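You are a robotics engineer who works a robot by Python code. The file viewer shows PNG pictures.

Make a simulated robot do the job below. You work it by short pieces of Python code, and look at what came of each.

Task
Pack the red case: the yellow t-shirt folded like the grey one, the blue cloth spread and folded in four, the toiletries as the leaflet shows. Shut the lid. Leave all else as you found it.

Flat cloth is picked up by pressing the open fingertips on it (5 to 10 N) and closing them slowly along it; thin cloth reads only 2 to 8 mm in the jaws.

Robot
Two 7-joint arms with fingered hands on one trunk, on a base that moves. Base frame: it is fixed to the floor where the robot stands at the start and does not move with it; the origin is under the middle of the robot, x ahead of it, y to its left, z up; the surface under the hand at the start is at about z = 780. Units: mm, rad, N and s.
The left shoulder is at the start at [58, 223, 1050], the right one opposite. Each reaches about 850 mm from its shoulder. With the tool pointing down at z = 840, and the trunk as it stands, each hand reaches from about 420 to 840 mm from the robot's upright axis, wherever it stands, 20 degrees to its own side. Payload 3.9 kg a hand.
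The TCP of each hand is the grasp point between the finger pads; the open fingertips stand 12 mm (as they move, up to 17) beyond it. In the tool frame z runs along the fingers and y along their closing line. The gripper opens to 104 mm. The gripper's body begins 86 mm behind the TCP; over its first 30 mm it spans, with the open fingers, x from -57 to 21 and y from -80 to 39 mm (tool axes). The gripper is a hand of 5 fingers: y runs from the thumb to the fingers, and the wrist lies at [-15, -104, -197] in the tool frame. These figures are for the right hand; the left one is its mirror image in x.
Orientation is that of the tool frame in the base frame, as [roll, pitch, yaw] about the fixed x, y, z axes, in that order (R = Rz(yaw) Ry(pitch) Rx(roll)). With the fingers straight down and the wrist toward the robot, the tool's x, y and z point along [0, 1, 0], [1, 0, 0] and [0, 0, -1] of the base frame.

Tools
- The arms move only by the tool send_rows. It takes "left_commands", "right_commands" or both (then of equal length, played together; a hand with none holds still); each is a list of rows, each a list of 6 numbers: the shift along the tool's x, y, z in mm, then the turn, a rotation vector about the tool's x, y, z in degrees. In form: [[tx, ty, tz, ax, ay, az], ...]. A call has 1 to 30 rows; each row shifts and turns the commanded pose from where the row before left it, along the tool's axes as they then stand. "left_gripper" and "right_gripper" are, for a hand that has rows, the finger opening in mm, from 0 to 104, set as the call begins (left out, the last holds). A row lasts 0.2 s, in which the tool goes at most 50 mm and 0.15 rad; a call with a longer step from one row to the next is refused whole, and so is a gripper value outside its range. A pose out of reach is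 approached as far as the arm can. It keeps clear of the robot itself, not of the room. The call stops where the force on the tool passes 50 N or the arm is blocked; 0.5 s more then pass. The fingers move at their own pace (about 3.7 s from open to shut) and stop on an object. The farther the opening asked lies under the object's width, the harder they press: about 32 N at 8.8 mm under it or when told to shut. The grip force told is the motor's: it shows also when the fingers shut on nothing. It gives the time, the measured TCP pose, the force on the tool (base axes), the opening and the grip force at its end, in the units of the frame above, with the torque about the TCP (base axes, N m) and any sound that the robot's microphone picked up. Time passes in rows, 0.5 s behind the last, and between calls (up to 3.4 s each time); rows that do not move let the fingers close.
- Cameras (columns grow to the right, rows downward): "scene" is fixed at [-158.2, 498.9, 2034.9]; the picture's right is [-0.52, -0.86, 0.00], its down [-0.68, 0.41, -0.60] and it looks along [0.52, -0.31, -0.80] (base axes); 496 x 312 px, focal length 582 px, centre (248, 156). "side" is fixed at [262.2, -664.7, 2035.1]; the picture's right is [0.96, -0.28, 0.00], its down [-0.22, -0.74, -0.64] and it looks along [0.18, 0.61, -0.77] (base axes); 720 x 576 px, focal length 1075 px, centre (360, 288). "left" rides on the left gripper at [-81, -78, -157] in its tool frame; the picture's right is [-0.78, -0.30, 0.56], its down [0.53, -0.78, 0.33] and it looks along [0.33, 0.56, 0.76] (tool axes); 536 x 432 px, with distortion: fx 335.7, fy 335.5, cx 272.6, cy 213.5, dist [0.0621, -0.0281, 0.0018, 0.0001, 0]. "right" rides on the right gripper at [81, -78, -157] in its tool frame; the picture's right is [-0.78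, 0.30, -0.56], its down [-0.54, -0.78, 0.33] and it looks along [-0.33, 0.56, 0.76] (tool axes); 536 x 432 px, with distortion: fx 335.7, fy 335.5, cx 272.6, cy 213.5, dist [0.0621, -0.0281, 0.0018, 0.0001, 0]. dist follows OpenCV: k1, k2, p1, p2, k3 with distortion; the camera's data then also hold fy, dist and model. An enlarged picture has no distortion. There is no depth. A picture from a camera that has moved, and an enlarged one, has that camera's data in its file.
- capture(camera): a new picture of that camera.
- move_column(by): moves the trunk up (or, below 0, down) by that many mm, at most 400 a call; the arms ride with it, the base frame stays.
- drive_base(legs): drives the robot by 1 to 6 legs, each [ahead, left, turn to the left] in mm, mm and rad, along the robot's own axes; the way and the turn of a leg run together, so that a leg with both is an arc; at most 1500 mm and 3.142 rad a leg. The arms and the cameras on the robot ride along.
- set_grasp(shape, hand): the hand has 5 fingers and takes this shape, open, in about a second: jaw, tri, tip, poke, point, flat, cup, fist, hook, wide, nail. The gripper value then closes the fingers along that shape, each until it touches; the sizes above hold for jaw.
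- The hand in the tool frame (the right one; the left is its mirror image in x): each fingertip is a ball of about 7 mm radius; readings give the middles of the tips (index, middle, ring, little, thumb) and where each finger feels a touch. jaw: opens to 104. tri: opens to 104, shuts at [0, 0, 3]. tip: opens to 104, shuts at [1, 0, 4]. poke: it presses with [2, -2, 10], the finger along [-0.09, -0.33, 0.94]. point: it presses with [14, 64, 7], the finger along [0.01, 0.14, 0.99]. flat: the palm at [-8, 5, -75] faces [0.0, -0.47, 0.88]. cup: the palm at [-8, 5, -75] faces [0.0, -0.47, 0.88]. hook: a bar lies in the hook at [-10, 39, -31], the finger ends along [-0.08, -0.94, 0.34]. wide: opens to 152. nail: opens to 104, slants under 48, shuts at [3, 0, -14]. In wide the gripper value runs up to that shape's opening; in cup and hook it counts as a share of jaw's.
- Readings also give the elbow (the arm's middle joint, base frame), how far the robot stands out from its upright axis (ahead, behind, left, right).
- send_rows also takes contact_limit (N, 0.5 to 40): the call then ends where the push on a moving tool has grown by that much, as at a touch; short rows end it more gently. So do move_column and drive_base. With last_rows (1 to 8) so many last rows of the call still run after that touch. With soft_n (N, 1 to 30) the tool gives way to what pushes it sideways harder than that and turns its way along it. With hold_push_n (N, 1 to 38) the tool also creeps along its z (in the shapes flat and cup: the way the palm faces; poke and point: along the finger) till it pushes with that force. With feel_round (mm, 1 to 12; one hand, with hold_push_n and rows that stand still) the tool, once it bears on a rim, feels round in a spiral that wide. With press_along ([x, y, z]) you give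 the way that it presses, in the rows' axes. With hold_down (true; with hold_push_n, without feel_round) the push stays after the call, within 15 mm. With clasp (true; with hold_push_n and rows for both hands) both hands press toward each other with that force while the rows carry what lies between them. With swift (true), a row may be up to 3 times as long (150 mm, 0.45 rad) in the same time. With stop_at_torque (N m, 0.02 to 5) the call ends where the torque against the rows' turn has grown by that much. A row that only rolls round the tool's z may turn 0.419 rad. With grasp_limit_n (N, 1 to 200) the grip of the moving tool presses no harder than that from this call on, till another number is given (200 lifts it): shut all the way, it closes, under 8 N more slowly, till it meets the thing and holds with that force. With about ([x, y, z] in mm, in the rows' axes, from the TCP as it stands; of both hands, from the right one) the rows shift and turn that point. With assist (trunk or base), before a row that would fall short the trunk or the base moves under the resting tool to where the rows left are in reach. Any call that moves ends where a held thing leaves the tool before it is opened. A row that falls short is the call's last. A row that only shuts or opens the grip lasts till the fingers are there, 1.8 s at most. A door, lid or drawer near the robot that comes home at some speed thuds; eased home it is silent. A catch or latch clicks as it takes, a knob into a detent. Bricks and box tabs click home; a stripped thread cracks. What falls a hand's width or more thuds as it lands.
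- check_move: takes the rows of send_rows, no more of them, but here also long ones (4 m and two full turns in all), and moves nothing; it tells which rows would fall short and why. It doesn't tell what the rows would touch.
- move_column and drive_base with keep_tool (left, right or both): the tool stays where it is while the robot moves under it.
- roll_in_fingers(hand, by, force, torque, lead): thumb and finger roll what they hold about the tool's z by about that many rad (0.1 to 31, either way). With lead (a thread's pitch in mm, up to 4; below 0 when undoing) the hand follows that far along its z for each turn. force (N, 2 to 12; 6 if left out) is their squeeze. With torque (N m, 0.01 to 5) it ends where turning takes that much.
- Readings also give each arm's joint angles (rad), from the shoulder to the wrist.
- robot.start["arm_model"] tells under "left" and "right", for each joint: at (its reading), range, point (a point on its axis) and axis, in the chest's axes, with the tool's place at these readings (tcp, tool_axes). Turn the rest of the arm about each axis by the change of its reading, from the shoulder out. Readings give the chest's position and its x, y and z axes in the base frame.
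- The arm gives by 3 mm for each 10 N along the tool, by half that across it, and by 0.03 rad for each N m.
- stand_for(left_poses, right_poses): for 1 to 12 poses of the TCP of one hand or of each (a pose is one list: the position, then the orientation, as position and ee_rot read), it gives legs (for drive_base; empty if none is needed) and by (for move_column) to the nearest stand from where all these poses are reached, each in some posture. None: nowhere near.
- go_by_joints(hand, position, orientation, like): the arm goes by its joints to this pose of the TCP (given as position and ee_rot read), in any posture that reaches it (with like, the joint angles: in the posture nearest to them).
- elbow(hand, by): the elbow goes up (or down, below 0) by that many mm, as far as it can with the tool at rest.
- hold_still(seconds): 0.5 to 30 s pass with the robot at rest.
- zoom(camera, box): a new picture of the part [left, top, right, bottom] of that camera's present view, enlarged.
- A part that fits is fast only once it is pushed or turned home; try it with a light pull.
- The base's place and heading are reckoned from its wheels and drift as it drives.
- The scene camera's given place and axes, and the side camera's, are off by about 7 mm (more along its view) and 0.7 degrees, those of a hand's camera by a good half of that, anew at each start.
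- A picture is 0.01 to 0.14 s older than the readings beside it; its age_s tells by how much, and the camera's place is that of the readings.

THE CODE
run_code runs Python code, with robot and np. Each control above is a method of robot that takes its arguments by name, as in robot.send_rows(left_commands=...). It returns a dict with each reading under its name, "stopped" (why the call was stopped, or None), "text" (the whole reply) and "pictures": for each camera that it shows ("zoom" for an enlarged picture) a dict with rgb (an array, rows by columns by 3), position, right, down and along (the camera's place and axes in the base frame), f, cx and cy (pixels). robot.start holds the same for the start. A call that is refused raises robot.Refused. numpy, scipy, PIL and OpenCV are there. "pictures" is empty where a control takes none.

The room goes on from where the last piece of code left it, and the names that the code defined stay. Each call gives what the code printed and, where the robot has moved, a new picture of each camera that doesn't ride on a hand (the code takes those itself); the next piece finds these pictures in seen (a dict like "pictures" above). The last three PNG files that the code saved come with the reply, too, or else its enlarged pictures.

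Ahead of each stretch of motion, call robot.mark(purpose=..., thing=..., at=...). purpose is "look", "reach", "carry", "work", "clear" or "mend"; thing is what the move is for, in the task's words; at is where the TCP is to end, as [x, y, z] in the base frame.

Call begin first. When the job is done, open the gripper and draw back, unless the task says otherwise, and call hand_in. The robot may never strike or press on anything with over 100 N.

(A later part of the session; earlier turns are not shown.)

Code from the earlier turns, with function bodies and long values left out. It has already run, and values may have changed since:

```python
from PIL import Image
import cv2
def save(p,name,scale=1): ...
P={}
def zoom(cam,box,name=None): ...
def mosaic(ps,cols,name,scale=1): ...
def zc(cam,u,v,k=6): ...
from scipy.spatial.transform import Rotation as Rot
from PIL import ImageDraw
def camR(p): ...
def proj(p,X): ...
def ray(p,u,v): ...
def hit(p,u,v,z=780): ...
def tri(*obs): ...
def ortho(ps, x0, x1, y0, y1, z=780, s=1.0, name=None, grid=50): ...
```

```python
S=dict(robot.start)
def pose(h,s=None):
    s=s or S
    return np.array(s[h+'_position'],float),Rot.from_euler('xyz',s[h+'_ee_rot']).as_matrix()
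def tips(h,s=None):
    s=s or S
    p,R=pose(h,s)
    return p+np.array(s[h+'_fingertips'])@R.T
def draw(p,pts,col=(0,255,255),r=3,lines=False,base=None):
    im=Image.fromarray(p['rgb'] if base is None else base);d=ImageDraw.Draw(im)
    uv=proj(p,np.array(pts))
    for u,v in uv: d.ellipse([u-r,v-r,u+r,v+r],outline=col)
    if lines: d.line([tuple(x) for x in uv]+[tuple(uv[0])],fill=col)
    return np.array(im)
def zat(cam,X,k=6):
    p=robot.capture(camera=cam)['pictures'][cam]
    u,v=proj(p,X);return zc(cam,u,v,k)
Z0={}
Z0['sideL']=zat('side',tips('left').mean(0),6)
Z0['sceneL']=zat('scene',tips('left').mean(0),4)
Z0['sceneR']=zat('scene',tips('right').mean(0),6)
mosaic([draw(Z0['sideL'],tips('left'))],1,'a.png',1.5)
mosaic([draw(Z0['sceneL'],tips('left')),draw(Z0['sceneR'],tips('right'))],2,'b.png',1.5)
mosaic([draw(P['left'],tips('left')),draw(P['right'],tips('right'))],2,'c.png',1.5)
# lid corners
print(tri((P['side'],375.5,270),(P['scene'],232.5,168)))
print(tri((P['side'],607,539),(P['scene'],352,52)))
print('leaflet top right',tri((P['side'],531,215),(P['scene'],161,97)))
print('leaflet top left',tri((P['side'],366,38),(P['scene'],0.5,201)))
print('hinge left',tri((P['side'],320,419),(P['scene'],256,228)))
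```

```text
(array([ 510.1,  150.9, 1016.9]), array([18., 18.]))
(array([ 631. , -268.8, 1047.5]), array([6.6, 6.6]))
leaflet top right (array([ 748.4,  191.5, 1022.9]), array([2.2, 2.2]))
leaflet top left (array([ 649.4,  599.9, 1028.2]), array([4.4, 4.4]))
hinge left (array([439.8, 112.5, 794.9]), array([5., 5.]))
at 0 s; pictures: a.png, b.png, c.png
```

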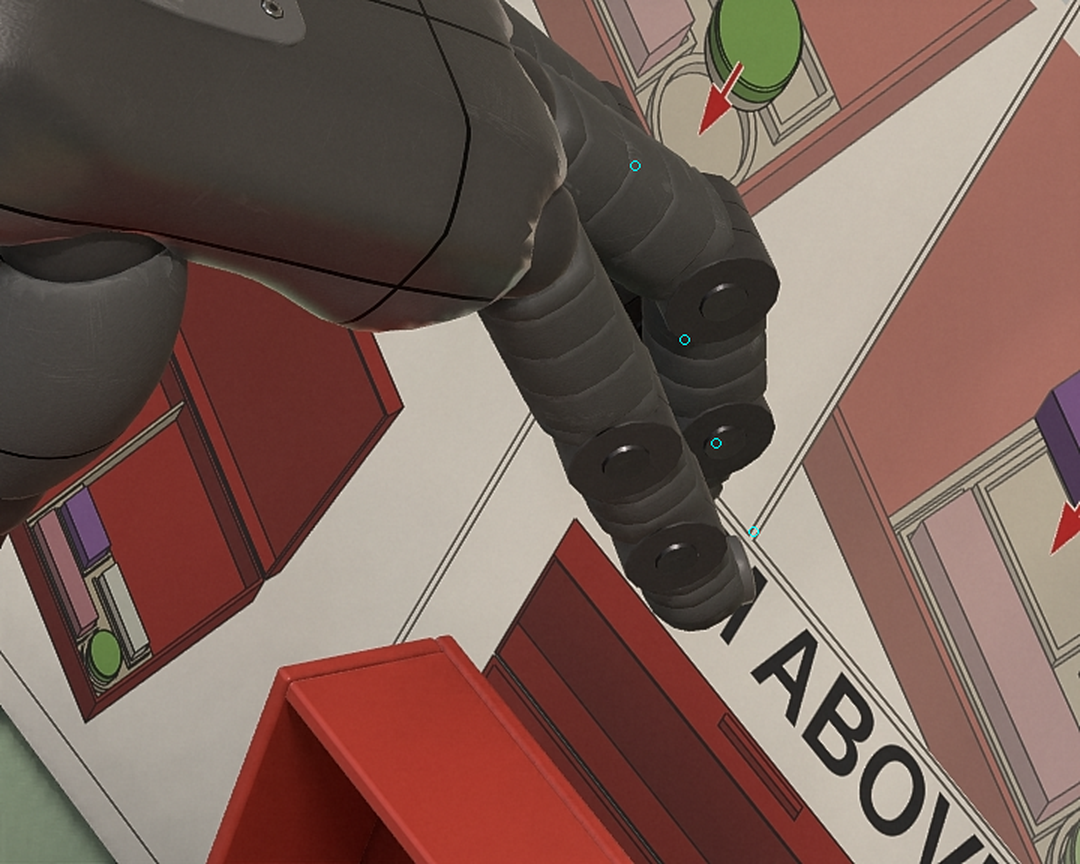

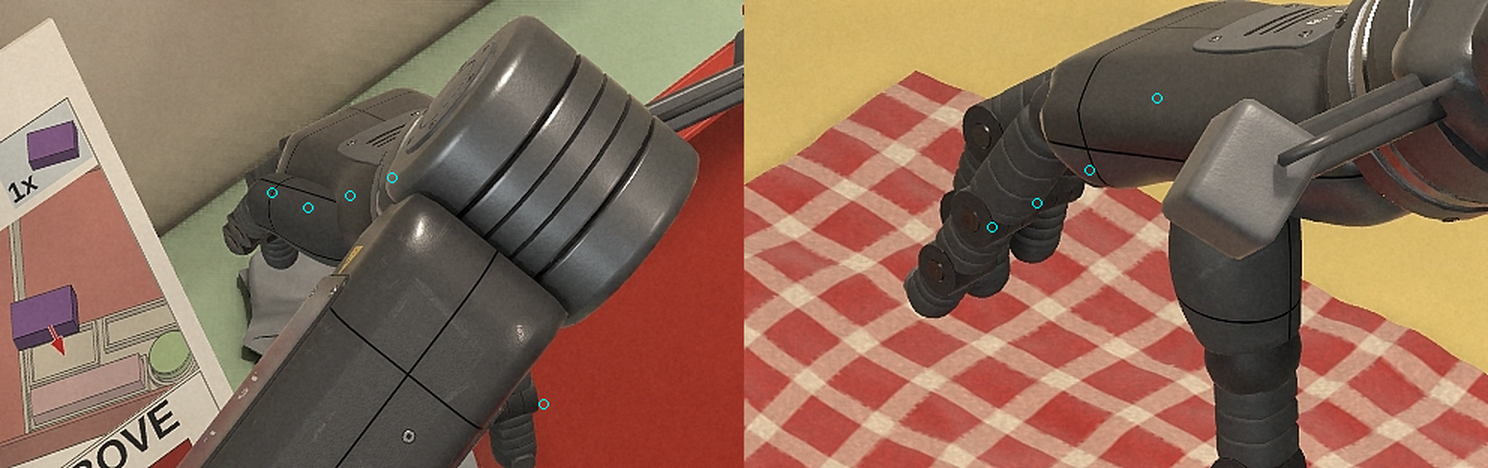

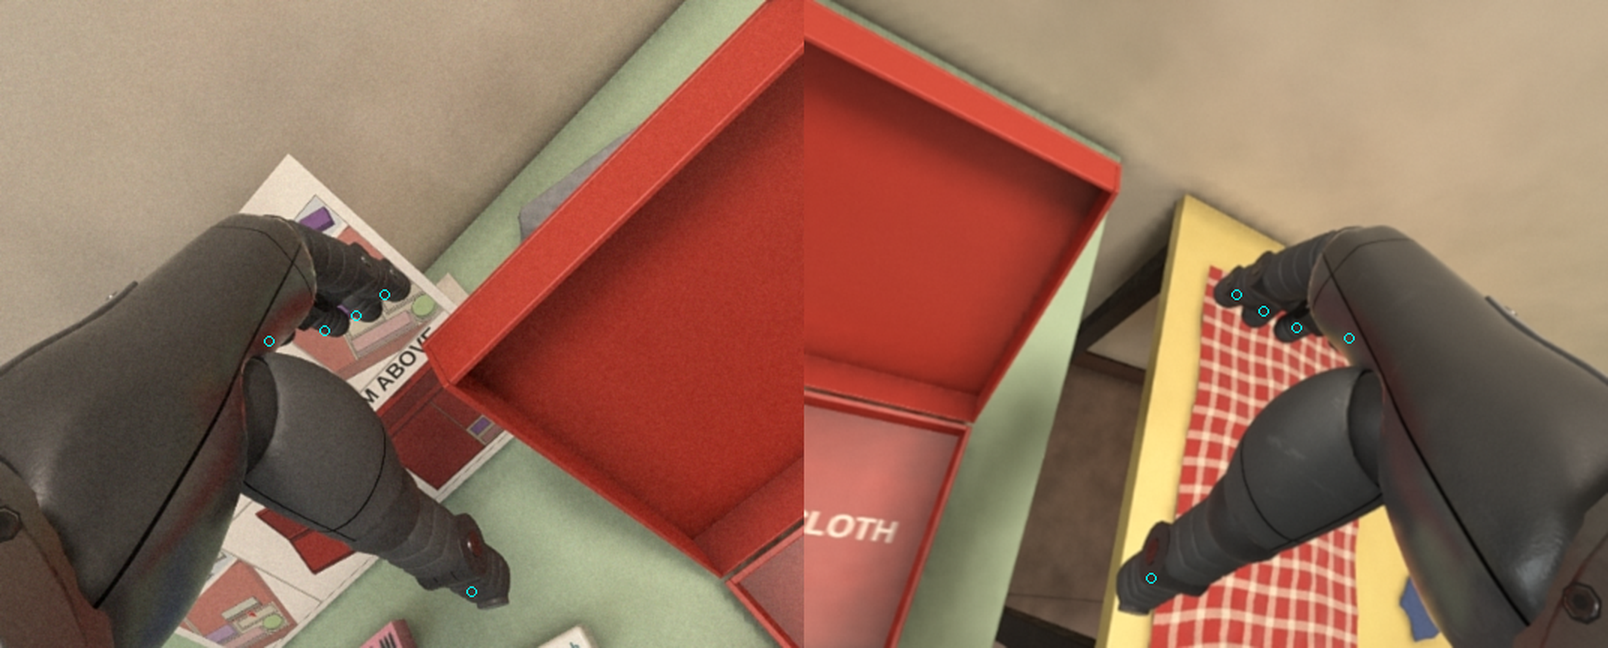

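```python
import time
SZ={'scene':(496,312),'side':(720,576),'left':(536,432),'right':(536,432)}
def hires(cam,k=3,box=None):
    W,H=SZ[cam]
    base=robot.capture(camera=cam)['pictures'][cam]
    l0,t0,r0,b0=box or (0,0,W,H)
    l0=max(l0,0);t0=max(t0,0);r0=min(r0,W);b0=min(b0,H)
    w,h=W/k,H/k
    ov=0.9 if cam in('left','right') else 0.98
    nx=max(1,int(np.ceil((r0-l0-w)/(w*ov)))+1);ny=max(1,int(np.ceil((b0-t0-h)/(h*ov)))+1)
    ls=np.linspace(l0,r0-w,nx) if nx>1 else [min(max((l0+r0-w)/2,0),W-w)]
    ts=np.linspace(t0,b0-h,ny) if ny>1 else [min(max((t0+b0-h)/2,0),H-h)]
    tiles=[zoom(cam,[float(l),float(t),float(l+w),float(t+h)]) for t in ts for l in ls]
    out={'position':base['position'],'right':base['right'],'down':base['down'],'along':base['along'],
         'f':base['f']*k,'cx':(base['cx']-l0)*k,'cy':(base['cy']-t0)*k,'cam':cam}
    OW,OH=int((r0-l0)*k),int((b0-t0)*k)
    img=np.zeros((OH,OW,3),np.uint8)
    uu,vv=np.meshgrid(np.arange(OW)+.5,np.arange(OH)+.5)
    D=np.stack([(uu-out['cx'])/out['f'],(vv-out['cy'])/out['f'],np.ones_like(uu)],-1)@camR(out)
    for t in tiles:
        c=D@np.linalg.inv(camR(t))
        u=(t['f']*c[...,0]/c[...,2]+t['cx']-.5).astype(np.float32);v=(t['f']*c[...,1]/c[...,2]+t['cy']-.5).astype(np.float32)
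        m=(u>=-.5)&(u<=W-.5)&(v>=-.5)&(v<=H-.5)
        im=cv2.remap(t['rgb'],u,v,cv2.INTER_LINEAR,borderMode=cv2.BORDER_REPLICATE)
        img[m]=im[m]
    out['rgb']=img
    return out
t=time.time()
p=zc('left',450,100,3);print({k:v for k,v in p.items() if k!='rgb'})
H0={c:hires(c,k) for c,k in [('scene',4),('side',3),('left',3),('right',3)]}
S0=dict(S)
print(time.time()-t)
save(H0['left'],'a.png');save(H0['right'],'b.png');save(H0['scene'],'c.png')
```

```text
{'position': array([ 447.6,   53.7, 1221.9]), 'right': array([-0.3, -0.8, -0.6]), 'down': array([-0.8,  0.5, -0.3]), 'along': array([ 0.6,  0.3, -0.8]), 'f': 1025.9, 'cx': -251.4, 'cy': 558.6, 'age_s': 0.115}
25.73648428916931
at 0 s; pictures: a.png, b.png, c.png
```

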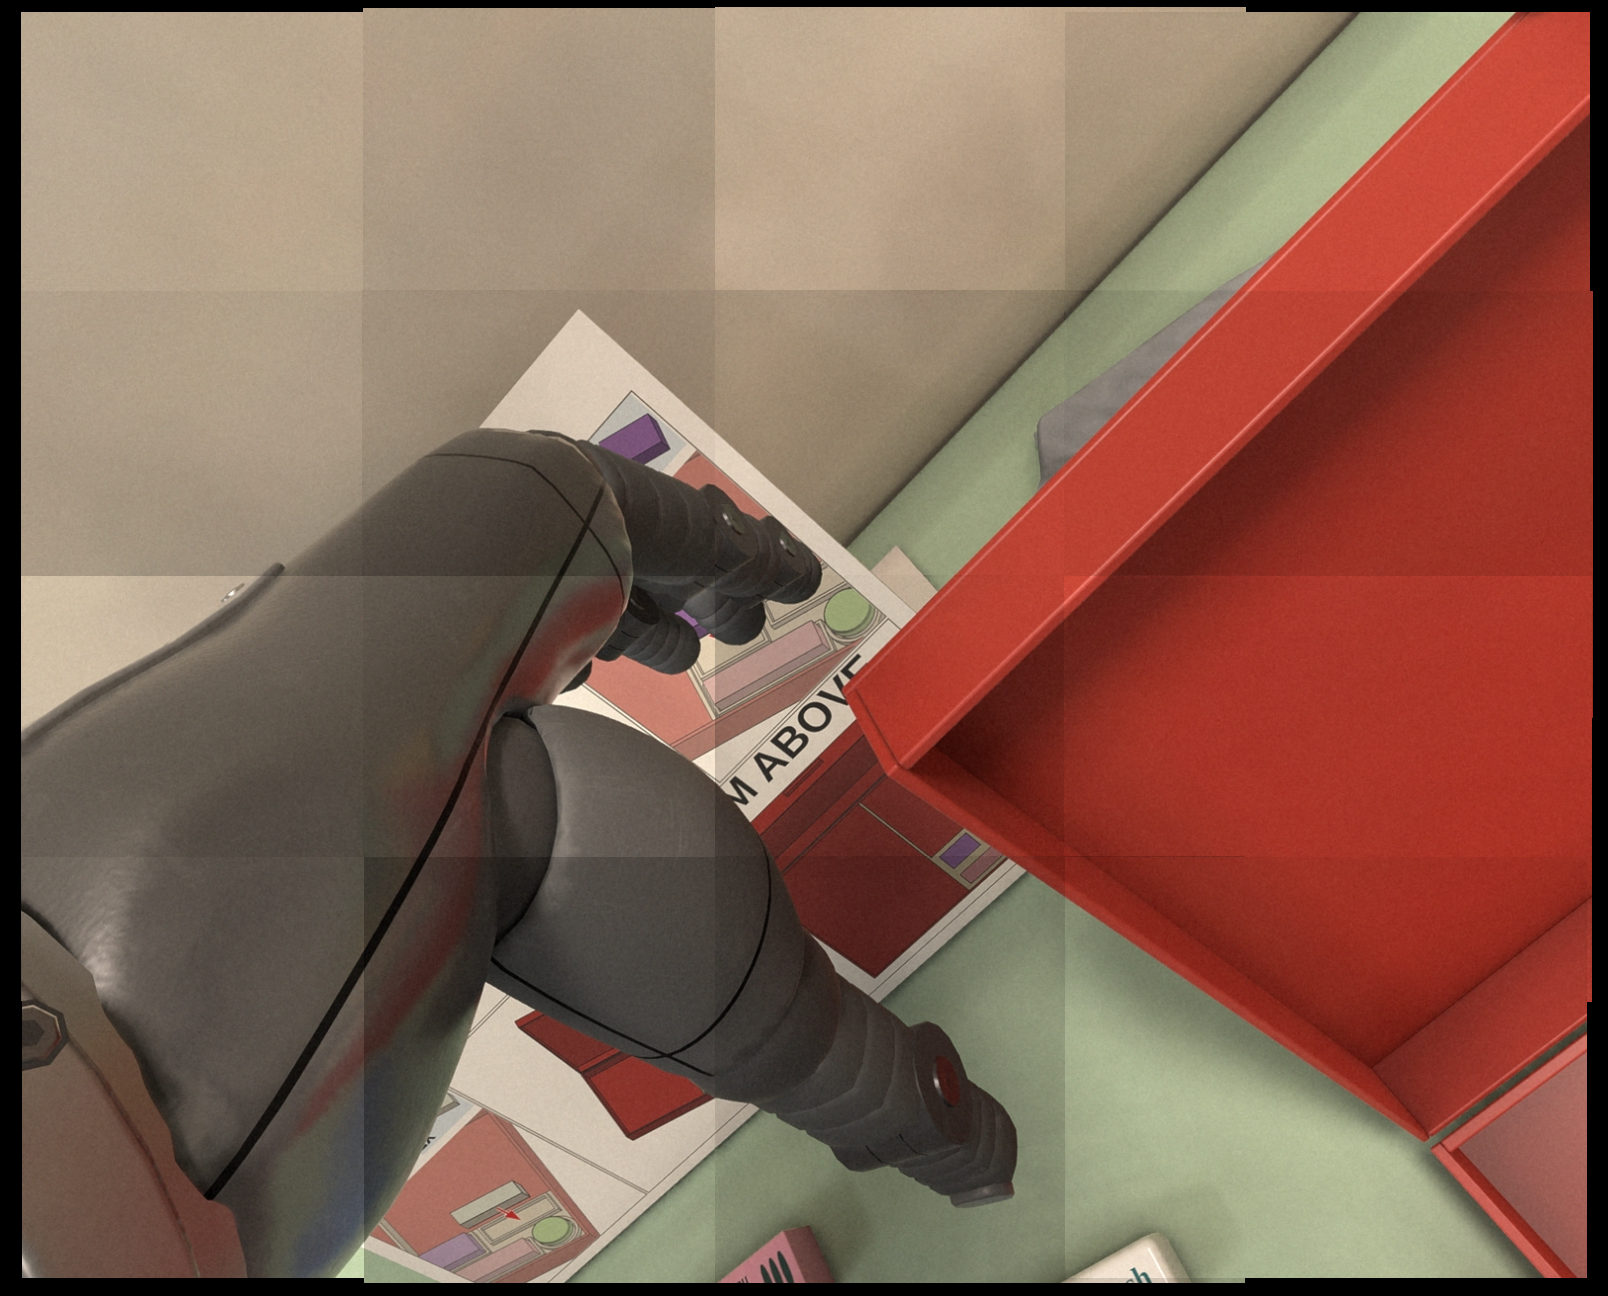

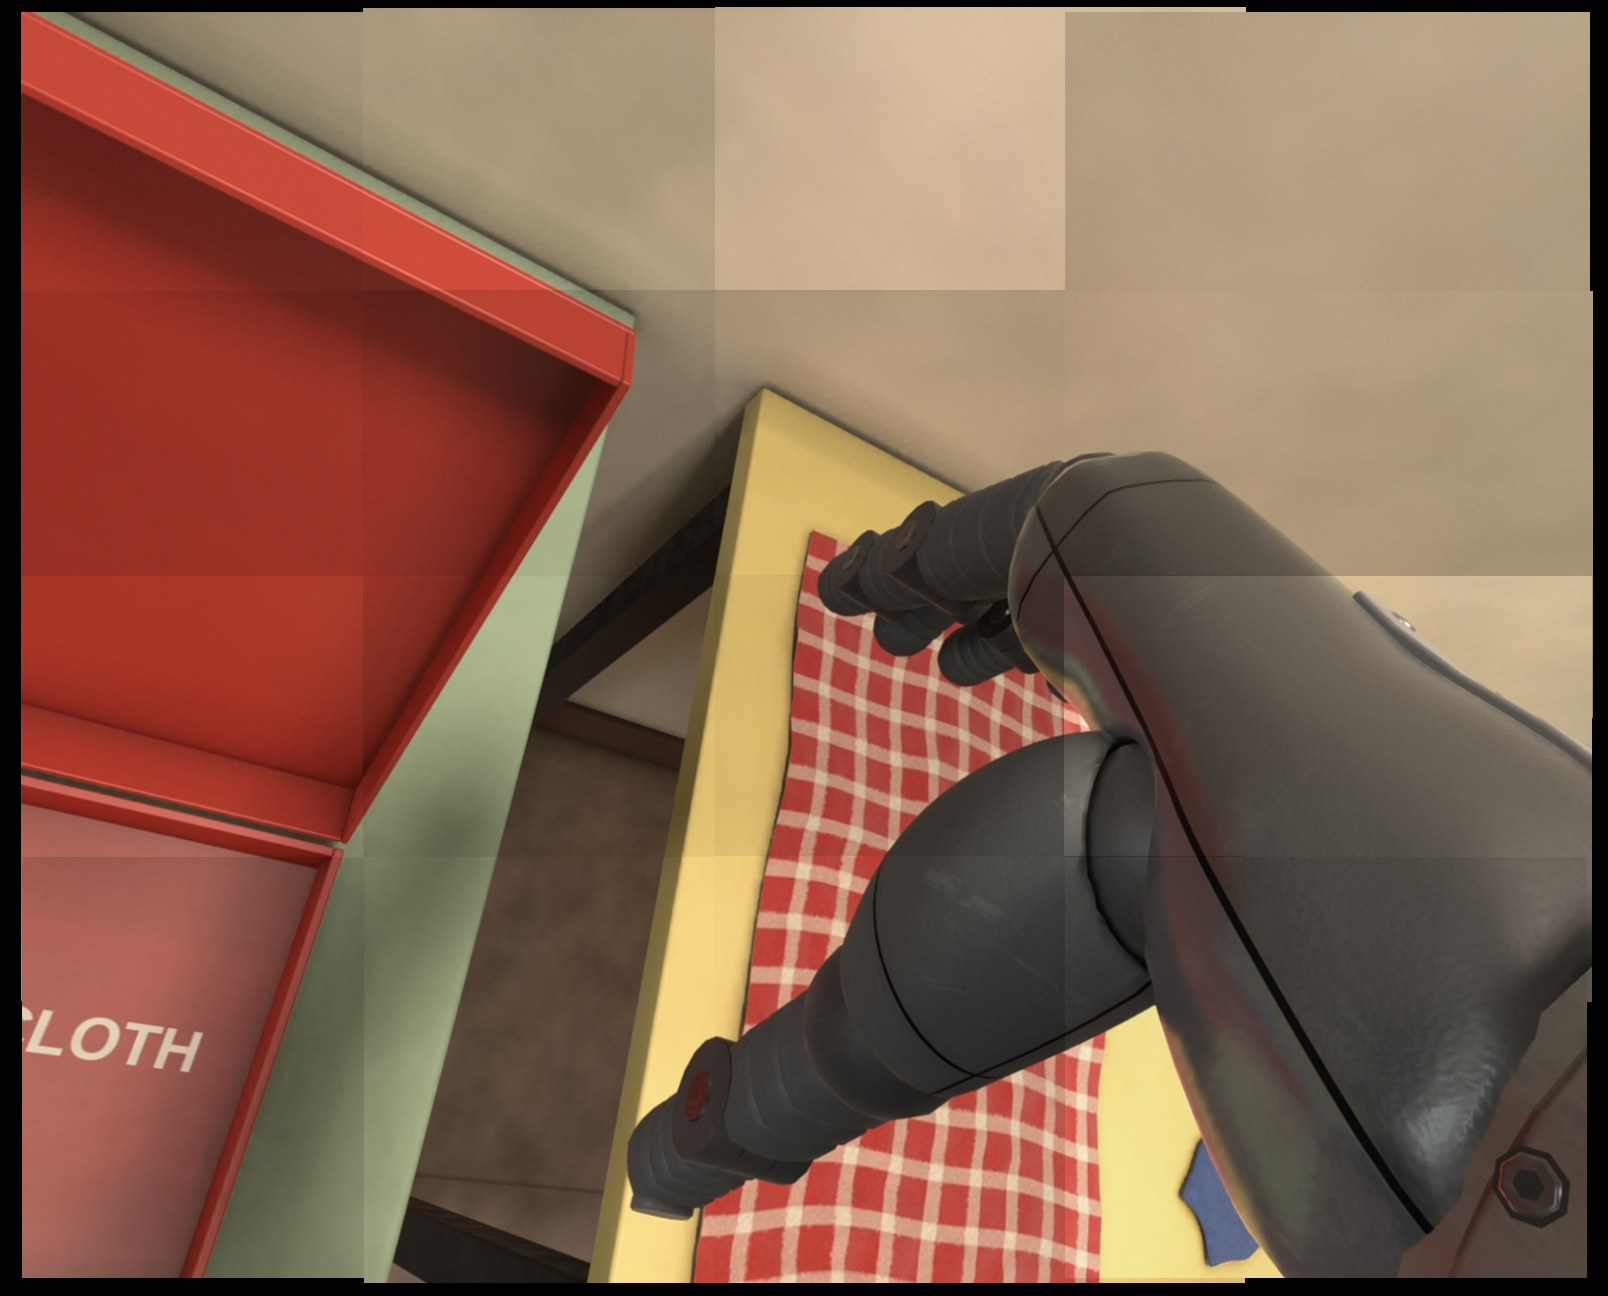

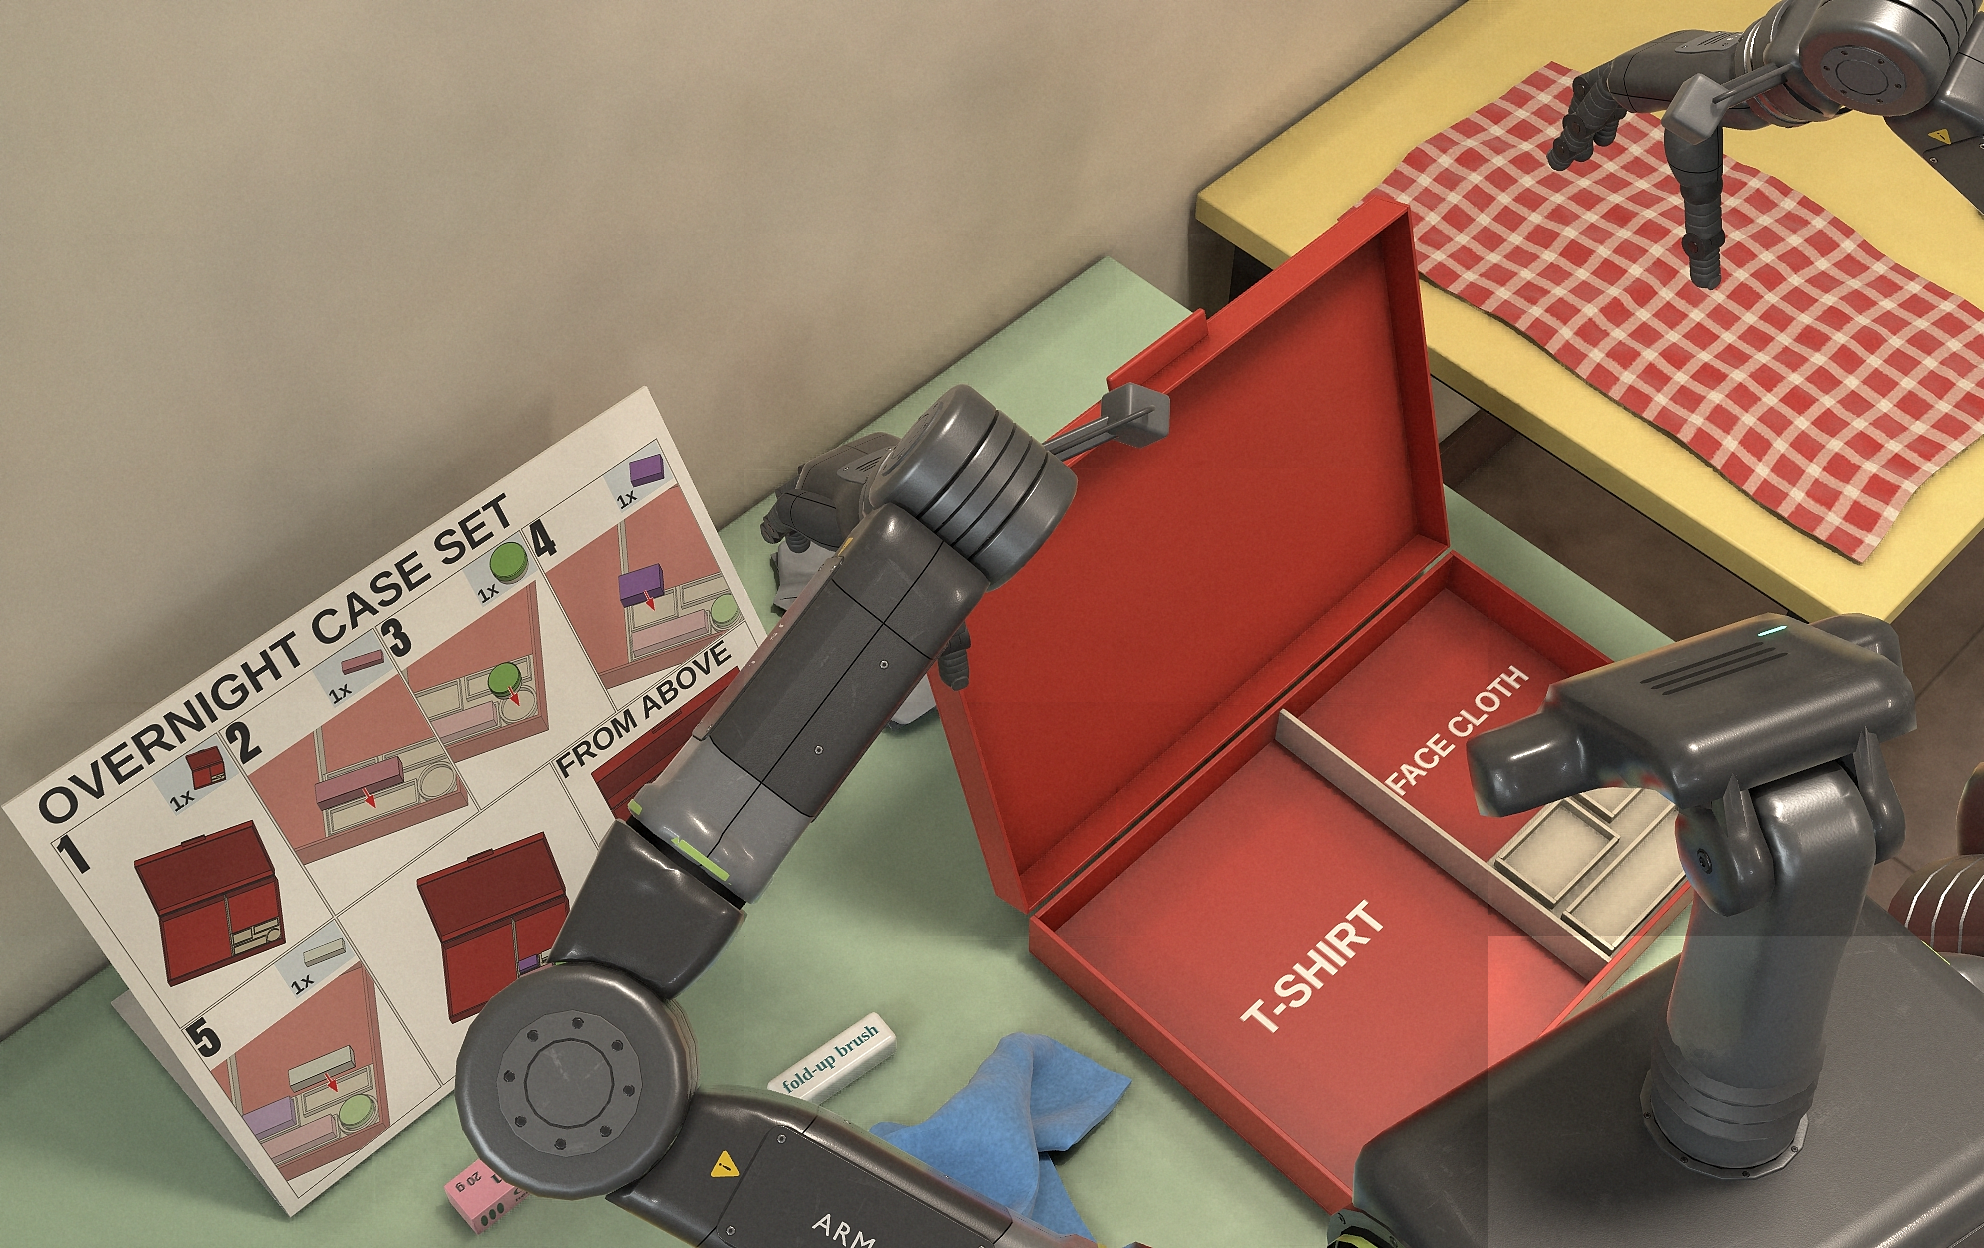

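```python
def crop(p,l,t,r,b):
    q=dict(p);q['rgb']=p['rgb'][t:b,l:r].copy();q['cx']=p['cx']-l;q['cy']=p['cy']-t;return q
save(crop(H0['side'],700,0,2160,1200),'a.png')
save(crop(H0['side'],200,700,2000,1728),'b.png')
print(hit(H0['scene'],1950,900,0),hit(H0['scene'],1950,900,300))
```

```text
[ 364.4 -938.     0. ] [ 287.3 -726.2  300. ]
at 0 s; pictures: a.png, b.png
```

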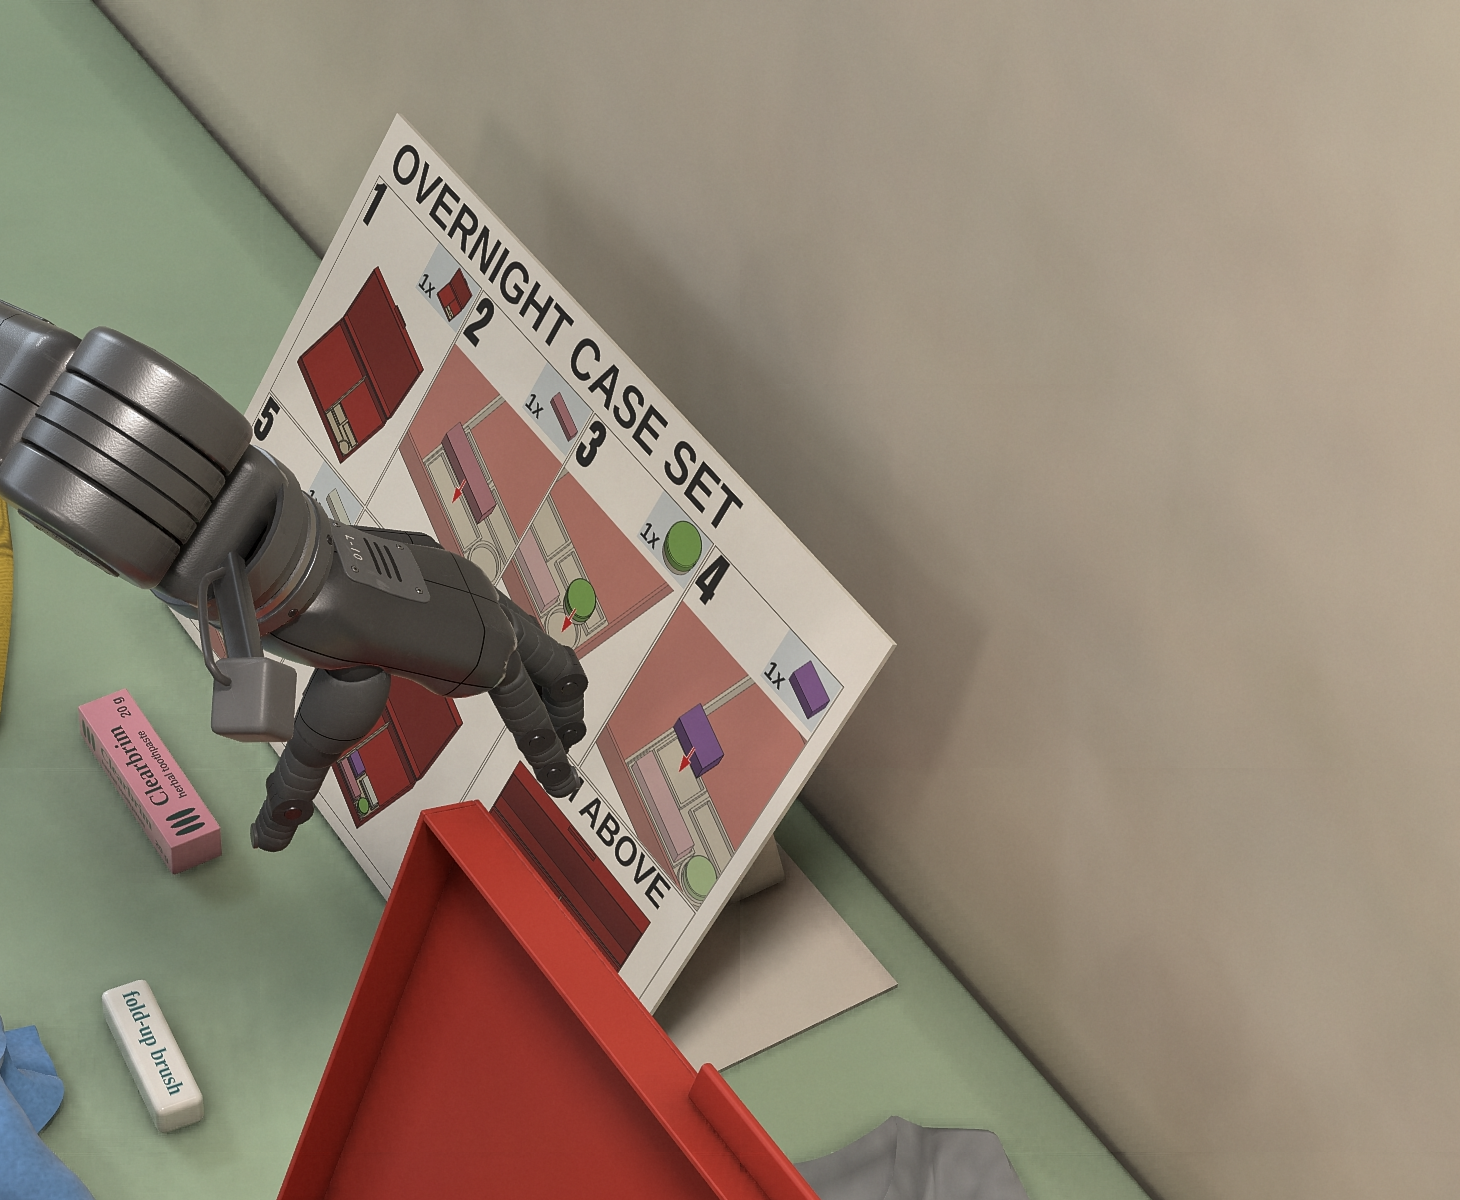

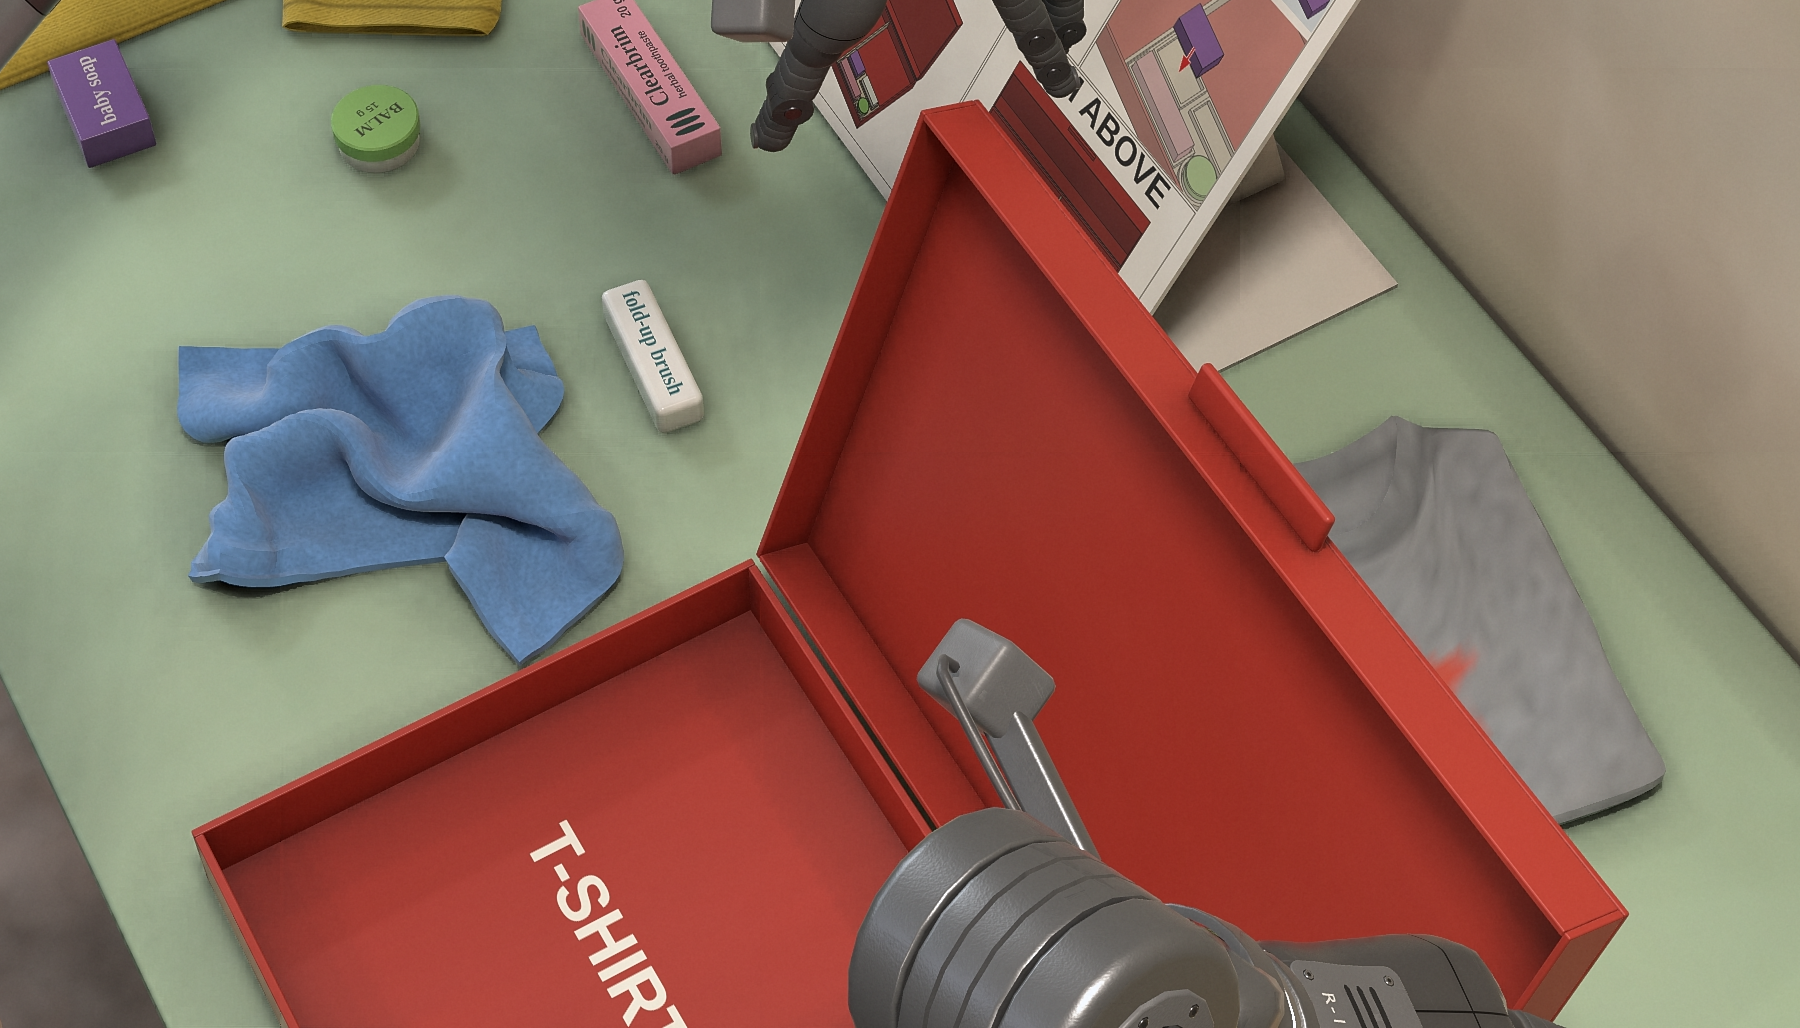

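```python
from scipy.optimize import least_squares
CAL={c:np.zeros(6) for c in SZ}   # [dpos in cam axes mm, drot in cam axes rad]
DR={0:np.zeros(3)}                # odometry drift per stand: true = Rz(d2)*(told - c) + c + d01
DRC={0:np.zeros(3)}
def corr(p,cal=None,dr=None):
    cal=cal or CAL;dr=dr or DR
    q=dict(p);d=cal[p['cam']];R=camR(p)
    U,_,V=np.linalg.svd(R);R=U@V
    pos=np.array(p['position'])+d[:3]@R
    R=Rot.from_rotvec(d[3:]).as_matrix().T@R
    if p['cam'] in('left','right'):
        st=p.get('stand',0);e=dr[st];Q=Rot.from_euler('z',e[2]).as_matrix()
        pos=Q@(pos-DRC[st])+DRC[st]+[e[0],e[1],0];R=R@Q.T
    q['position']=pos;q['right'],q['down'],q['along']=R
    return q
def told2true(X,st,dr=None):
    e=(dr or DR)[st];Q=Rot.from_euler('z',e[2]).as_matrix()
    return (np.array(X)-DRC[st])@Q.T+DRC[st]+[e[0],e[1],0]
def true2told(X,st):
    e=DR[st];Q=Rot.from_euler('z',e[2]).as_matrix()
    return (np.array(X)-DRC[st]-[e[0],e[1],0])@Q+DRC[st]
def lite(p): return {k:v for k,v in p.items() if k!='rgb'}
OBS=[]  # (name,pic,u,v,sigma_px)
KN={}   # name -> (told xyz, stand, sigma)
ZP={}   # name -> (z, sigma)
def ob(n,p,u,v,s=2): OBS.append((n,lite(p),u,v,s))
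si,sc,L,R_=H0['side'],H0['scene'],H0['left'],H0['right']
for n,l in {
'leafTR':[(si,1591,645),(sc,645,389),(L,579,311)],
'leafTL':[(si,1097,115),(sc,3,807)],
'p4TR':[(si,1543,688),(sc,658,439),(L,632,391)],
'p1TL':[(si,1080,176),(sc,51,843)],
'g4':[(si,1399,876),(sc,724,609),(L,849,610)],
'g5':[(sc,357,1111),(L,551,1229)],
'a5':[(sc,337,1092),(L,520,1219)],
'a2':[(si,1153,503),(sc,375,809)],
'a3':[(si,1262,633),(sc,519,707)],
'standBR':[(si,1597,986),(L,895,546)],
'lidLrim':[(si,1122,811),(L,893,775)],
'lidLback':[(si,1178,801),(L,843,690)],
'lidRrim':[(si,1766,1637),(sc,1408,208),(R_,629,384)],
'lidRback':[(si,1828,1614),(sc,1377,193),(R_,635,330)],
'baseBL':[(si,953,1260),(sc,1029,917),(L,1433,1149)],
'baseBR':[(sc,1453,553),(R_,342,851)],
'ytab':[(sc,1198,194),(R_,765,389)],
'pinkBR':[(si,921,829),(L,783,1231)],
'pinkFL':[(si,779,707),(sc,444,1183)],
'blueC':[(si,720,1360),(sc,1131,1081)],
'Hletter':[(sc,1528,679),(R_,194,1072)],
'Ttop':[(si,768,1521),(sc,1241,1018)],
}.items():
    for p,u,v in l: ob(n,p,u,v,2)
tl,tr=tips('left'),tips('right')
for n,X,l in [('Lth0',tl[4],[(si,972,833),(sc,957,674),(L,980,1165)]),('Lix0',tl[0],[(si,1259,780),(L,790,570)]),
              ('Rth0',tr[4],[(sc,1706,275),(R_,668,1170)]),('Rix0',tr[0],[(sc,1561,155),(R_,850,582)])]:
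    KN[n]=(X,0,3.0)
    for p,u,v in l: ob(n,p,u,v,8 if p['cam'] in('left','right') else 4)
ZP['standBR']=(782,3)
PT={}
def BA(verbose=True):
    names=sorted({o[0] for o in OBS});cams=list(SZ);sts=[s for s in DR if s!=0]
    x0=[]
    for n in names:
        os_=[(corr(p),u,v) for m,p,u,v,s in OBS if m==n]
        if n in PT: X=PT[n]
        elif n in KN: X=KN[n][0]
        elif len(os_)>1: X=tri(*os_)[0]
        else: X=hit(*os_[0],ZP[n][0])
        x0+=list(X)
    npnt=len(x0);ix={n:3*i for i,n in enumerate(names)}
    for c in cams: x0+=list(CAL[c]*[1,1,1,1000,1000,1000])
    for s in sts: x0+=list(DR[s]*[1,1,1000])
    def un(x):
        cal={c:x[npnt+6*i:npnt+6*i+6]/[1,1,1,1000,1000,1000] for i,c in enumerate(cams)}
        dr={0:np.zeros(3)};dr.update({s:x[npnt+24+3*i:npnt+27+3*i]/[1,1,1000] for i,s in enumerate(sts)})
        return cal,dr
    def res(x):
        cal,dr=un(x);r=[];cache={}
        for n,p,u,v,s in OBS:
            key=(p['cam'],tuple(p['position']),p['f'],p['cx'],p['cy'],tuple(p['along']))
            if key not in cache: cache[key]=corr(p,cal,dr)
            r+=list((proj(cache[key],x[ix[n]:ix[n]+3])-[u,v])/s)
        for n,(X,st,s) in KN.items():
            if n in ix: r+=list((x[ix[n]:ix[n]+3]-told2true(X,st,dr))/s)
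        for n,(z,s) in ZP.items():
            if n in ix: r.append((x[ix[n]+2]-z)/s)
        for c in cams:
            k=1 if c in('scene','side') else .55
            r+=list(cal[c]/(k*np.array([5,5,8,.008,.008,.008])))
        for s in sts: r+=list(dr[s]/[15,15,.015])
        return np.array(r)
    sol=least_squares(res,np.array(x0),loss='soft_l1',f_scale=2)
    cal,dr=un(sol.x);CAL.update(cal);DR.update(dr)
    for n in names: PT[n]=sol.x[ix[n]:ix[n]+3].copy()
    r=res(sol.x)
    if verbose:
        for i,(n,p,u,v,s) in enumerate(OBS):
            if np.hypot(*r[2*i:2*i+2])>1.5: print('res',n,p['cam'],r[2*i:2*i+2]*s)
        for c in cams: print(c,CAL[c][:3],np.degrees(CAL[c][3:]).round(2).tolist())
        for s in sts: print('drift',s,DR[s][:2],round(np.degrees(DR[s][2]),2))
BA()
for n in PT: print(n,PT[n],(PT[n]-KN[n][0]) if n in KN else '')
```

```text
res pinkFL side [10.8 -7.4]
res pinkFL scene [22. 22.]
scene [ 4.2 -3.4  0.2] [0.56, 0.31, 0.13]
side [0.7 1.6 3.2] [0.32, 0.37, 0.22]
left [-3.8  2.4  1.5] [-0.08, 0.07, -0.09]
right [ 2.2 -0.5  1.3] [0.01, 0.1, 0.01]
Hletter [ 441.5 -295.1  779.9] 
Lix0 [ 582.   129.1 1063. ] [ 0.6 -1.3  0.1]
Lth0 [ 463.3  134.7 1063.3] [-0.8 -1.4 -0.5]
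Rix0 [ 561.8 -335.4 1126.1] [1.  1.  0.8]
Rth0 [ 442.6 -340.3 1127.6] [-2.2  0.9 -0.4]
Ttop [332.8  17.  783.5] 
a2 [631.4 416.  938.1] 
a3 [653.9 317.8 938.1] 
a5 [544.2 499.1 823.6] 
baseBL [440.1 100.  818.4] 
baseBR [ 534.2 -295.9  816.3] 
blueC [330.5  98.  788.5] 
g4 [671.9 176.3 916.4] 
g5 [536.2 494.  808.9] 
leafTL [ 654.3  584.1 1042.6] 
leafTR [ 748.   177.1 1042.4] 
lidLback [ 546.7  125.6 1066.4] 
lidLrim [ 520.8  118.5 1076.1] 
lidRback [ 640.8 -270.4 1066.7] 
lidRrim [ 615.4 -275.6 1074.4] 
p1TL [ 641.6  572.  1016.5] 
p4TR [ 730.5  181.  1017.2] 
pinkBR [494.2 358.7 805. ] 
pinkFL [452.5 463.2 804.7] 
standBR [790.2 186.6 780.2] 
ytab [ 951.1 -375.8  779.5]
at 0 s; pictures: none, as the robot has not moved
```

```python
OBS[:]=[o for o in OBS if o[0]!='pinkFL'];PT.pop('pinkFL');BA()
si=corr(H0['side']);sc=corr(H0['scene'])
print('front edge',hit(si,200,1700-320),hit(si,366,1728))
TH=np.radians(13.37)
A_=np.array([np.cos(TH),np.sin(TH),0]);B_=np.array([-np.sin(TH),np.cos(TH),0]);Z_=np.array([0,0,1.])
RT=np.array([A_,B_,Z_]).T
def T2W(X): return np.asarray(X,float)@RT.T
def W2T(X): return np.asarray(X,float)@RT
def tcam(p):
    q=corr(p) if 'cam' in p else dict(p)
    for k in('position','right','down','along'): q[k]=W2T(q[k])
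    q.pop('cam',None)
    return q
for n in PT: print(n,W2T(PT[n]))
print('front edge',W2T(hit(si,200,1380)),W2T(hit(si,366,1728)))
ortho(tcam(H0['side']),50,950,-450,1100,782,1.2,'a.png',50)
ortho(tcam(H0['side']),550,900,-350,50,795,3,'b.png',50);
```

```text
scene [ 2.3 -2.7  1.7] [0.59, 0.38, 0.17]
side [1.8 1.8 1.3] [0.32, 0.31, 0.11]
left [-3.6  2.5  0.9] [-0.08, 0.01, -0.08]
right [ 2.3 -0.6  1.3] [-0.01, 0.1, 0.03]
front edge [106.6 159.2 780. ] [152.2 -26.9 780. ]
Hletter [ 361.4 -389.2  779.7]
Lix0 [ 595.8   -8.9 1063.1]
Lth0 [ 481.6   24.  1063.2]
Rix0 [ 469.1 -456.2 1126. ]
Rth0 [ 352.  -433.5 1127.3]
Ttop [327.7 -60.8 782.7]
a2 [709.4 258.4 939.2]
a3 [708.8 157.9 939. ]
a5 [644.4 359.2 825. ]
baseBL [451.1  -4.5 818.1]
baseBR [ 451.4 -411.5  816.1]
blueC [344.1  18.7 788. ]
g4 [694.   16.1 917. ]
g5 [635.4 356.1 810.3]
leafTL [ 769.9  416.4 1044.2]
leafTR [ 768.1   -0.7 1043.1]
lidLback [ 560.5   -4.4 1066.8]
lidLrim [ 533.7   -5.2 1076.3]
lidRback [ 561.5 -411.5 1066.2]
lidRrim [ 535.6 -410.7 1073.7]
p1TL [ 754.9  407.6 1018.1]
p4TR [ 751.9    7.2 1017.8]
pinkBR [565.5 240.  798. ]
standBR [811.7  -1.  780.5]
ytab [ 837.1 -585.1  780.7]
front edge [140.5 130.2 780. ] [141.8 -61.4 780. ]
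at 0 s; pictures: a.png, b.png
```

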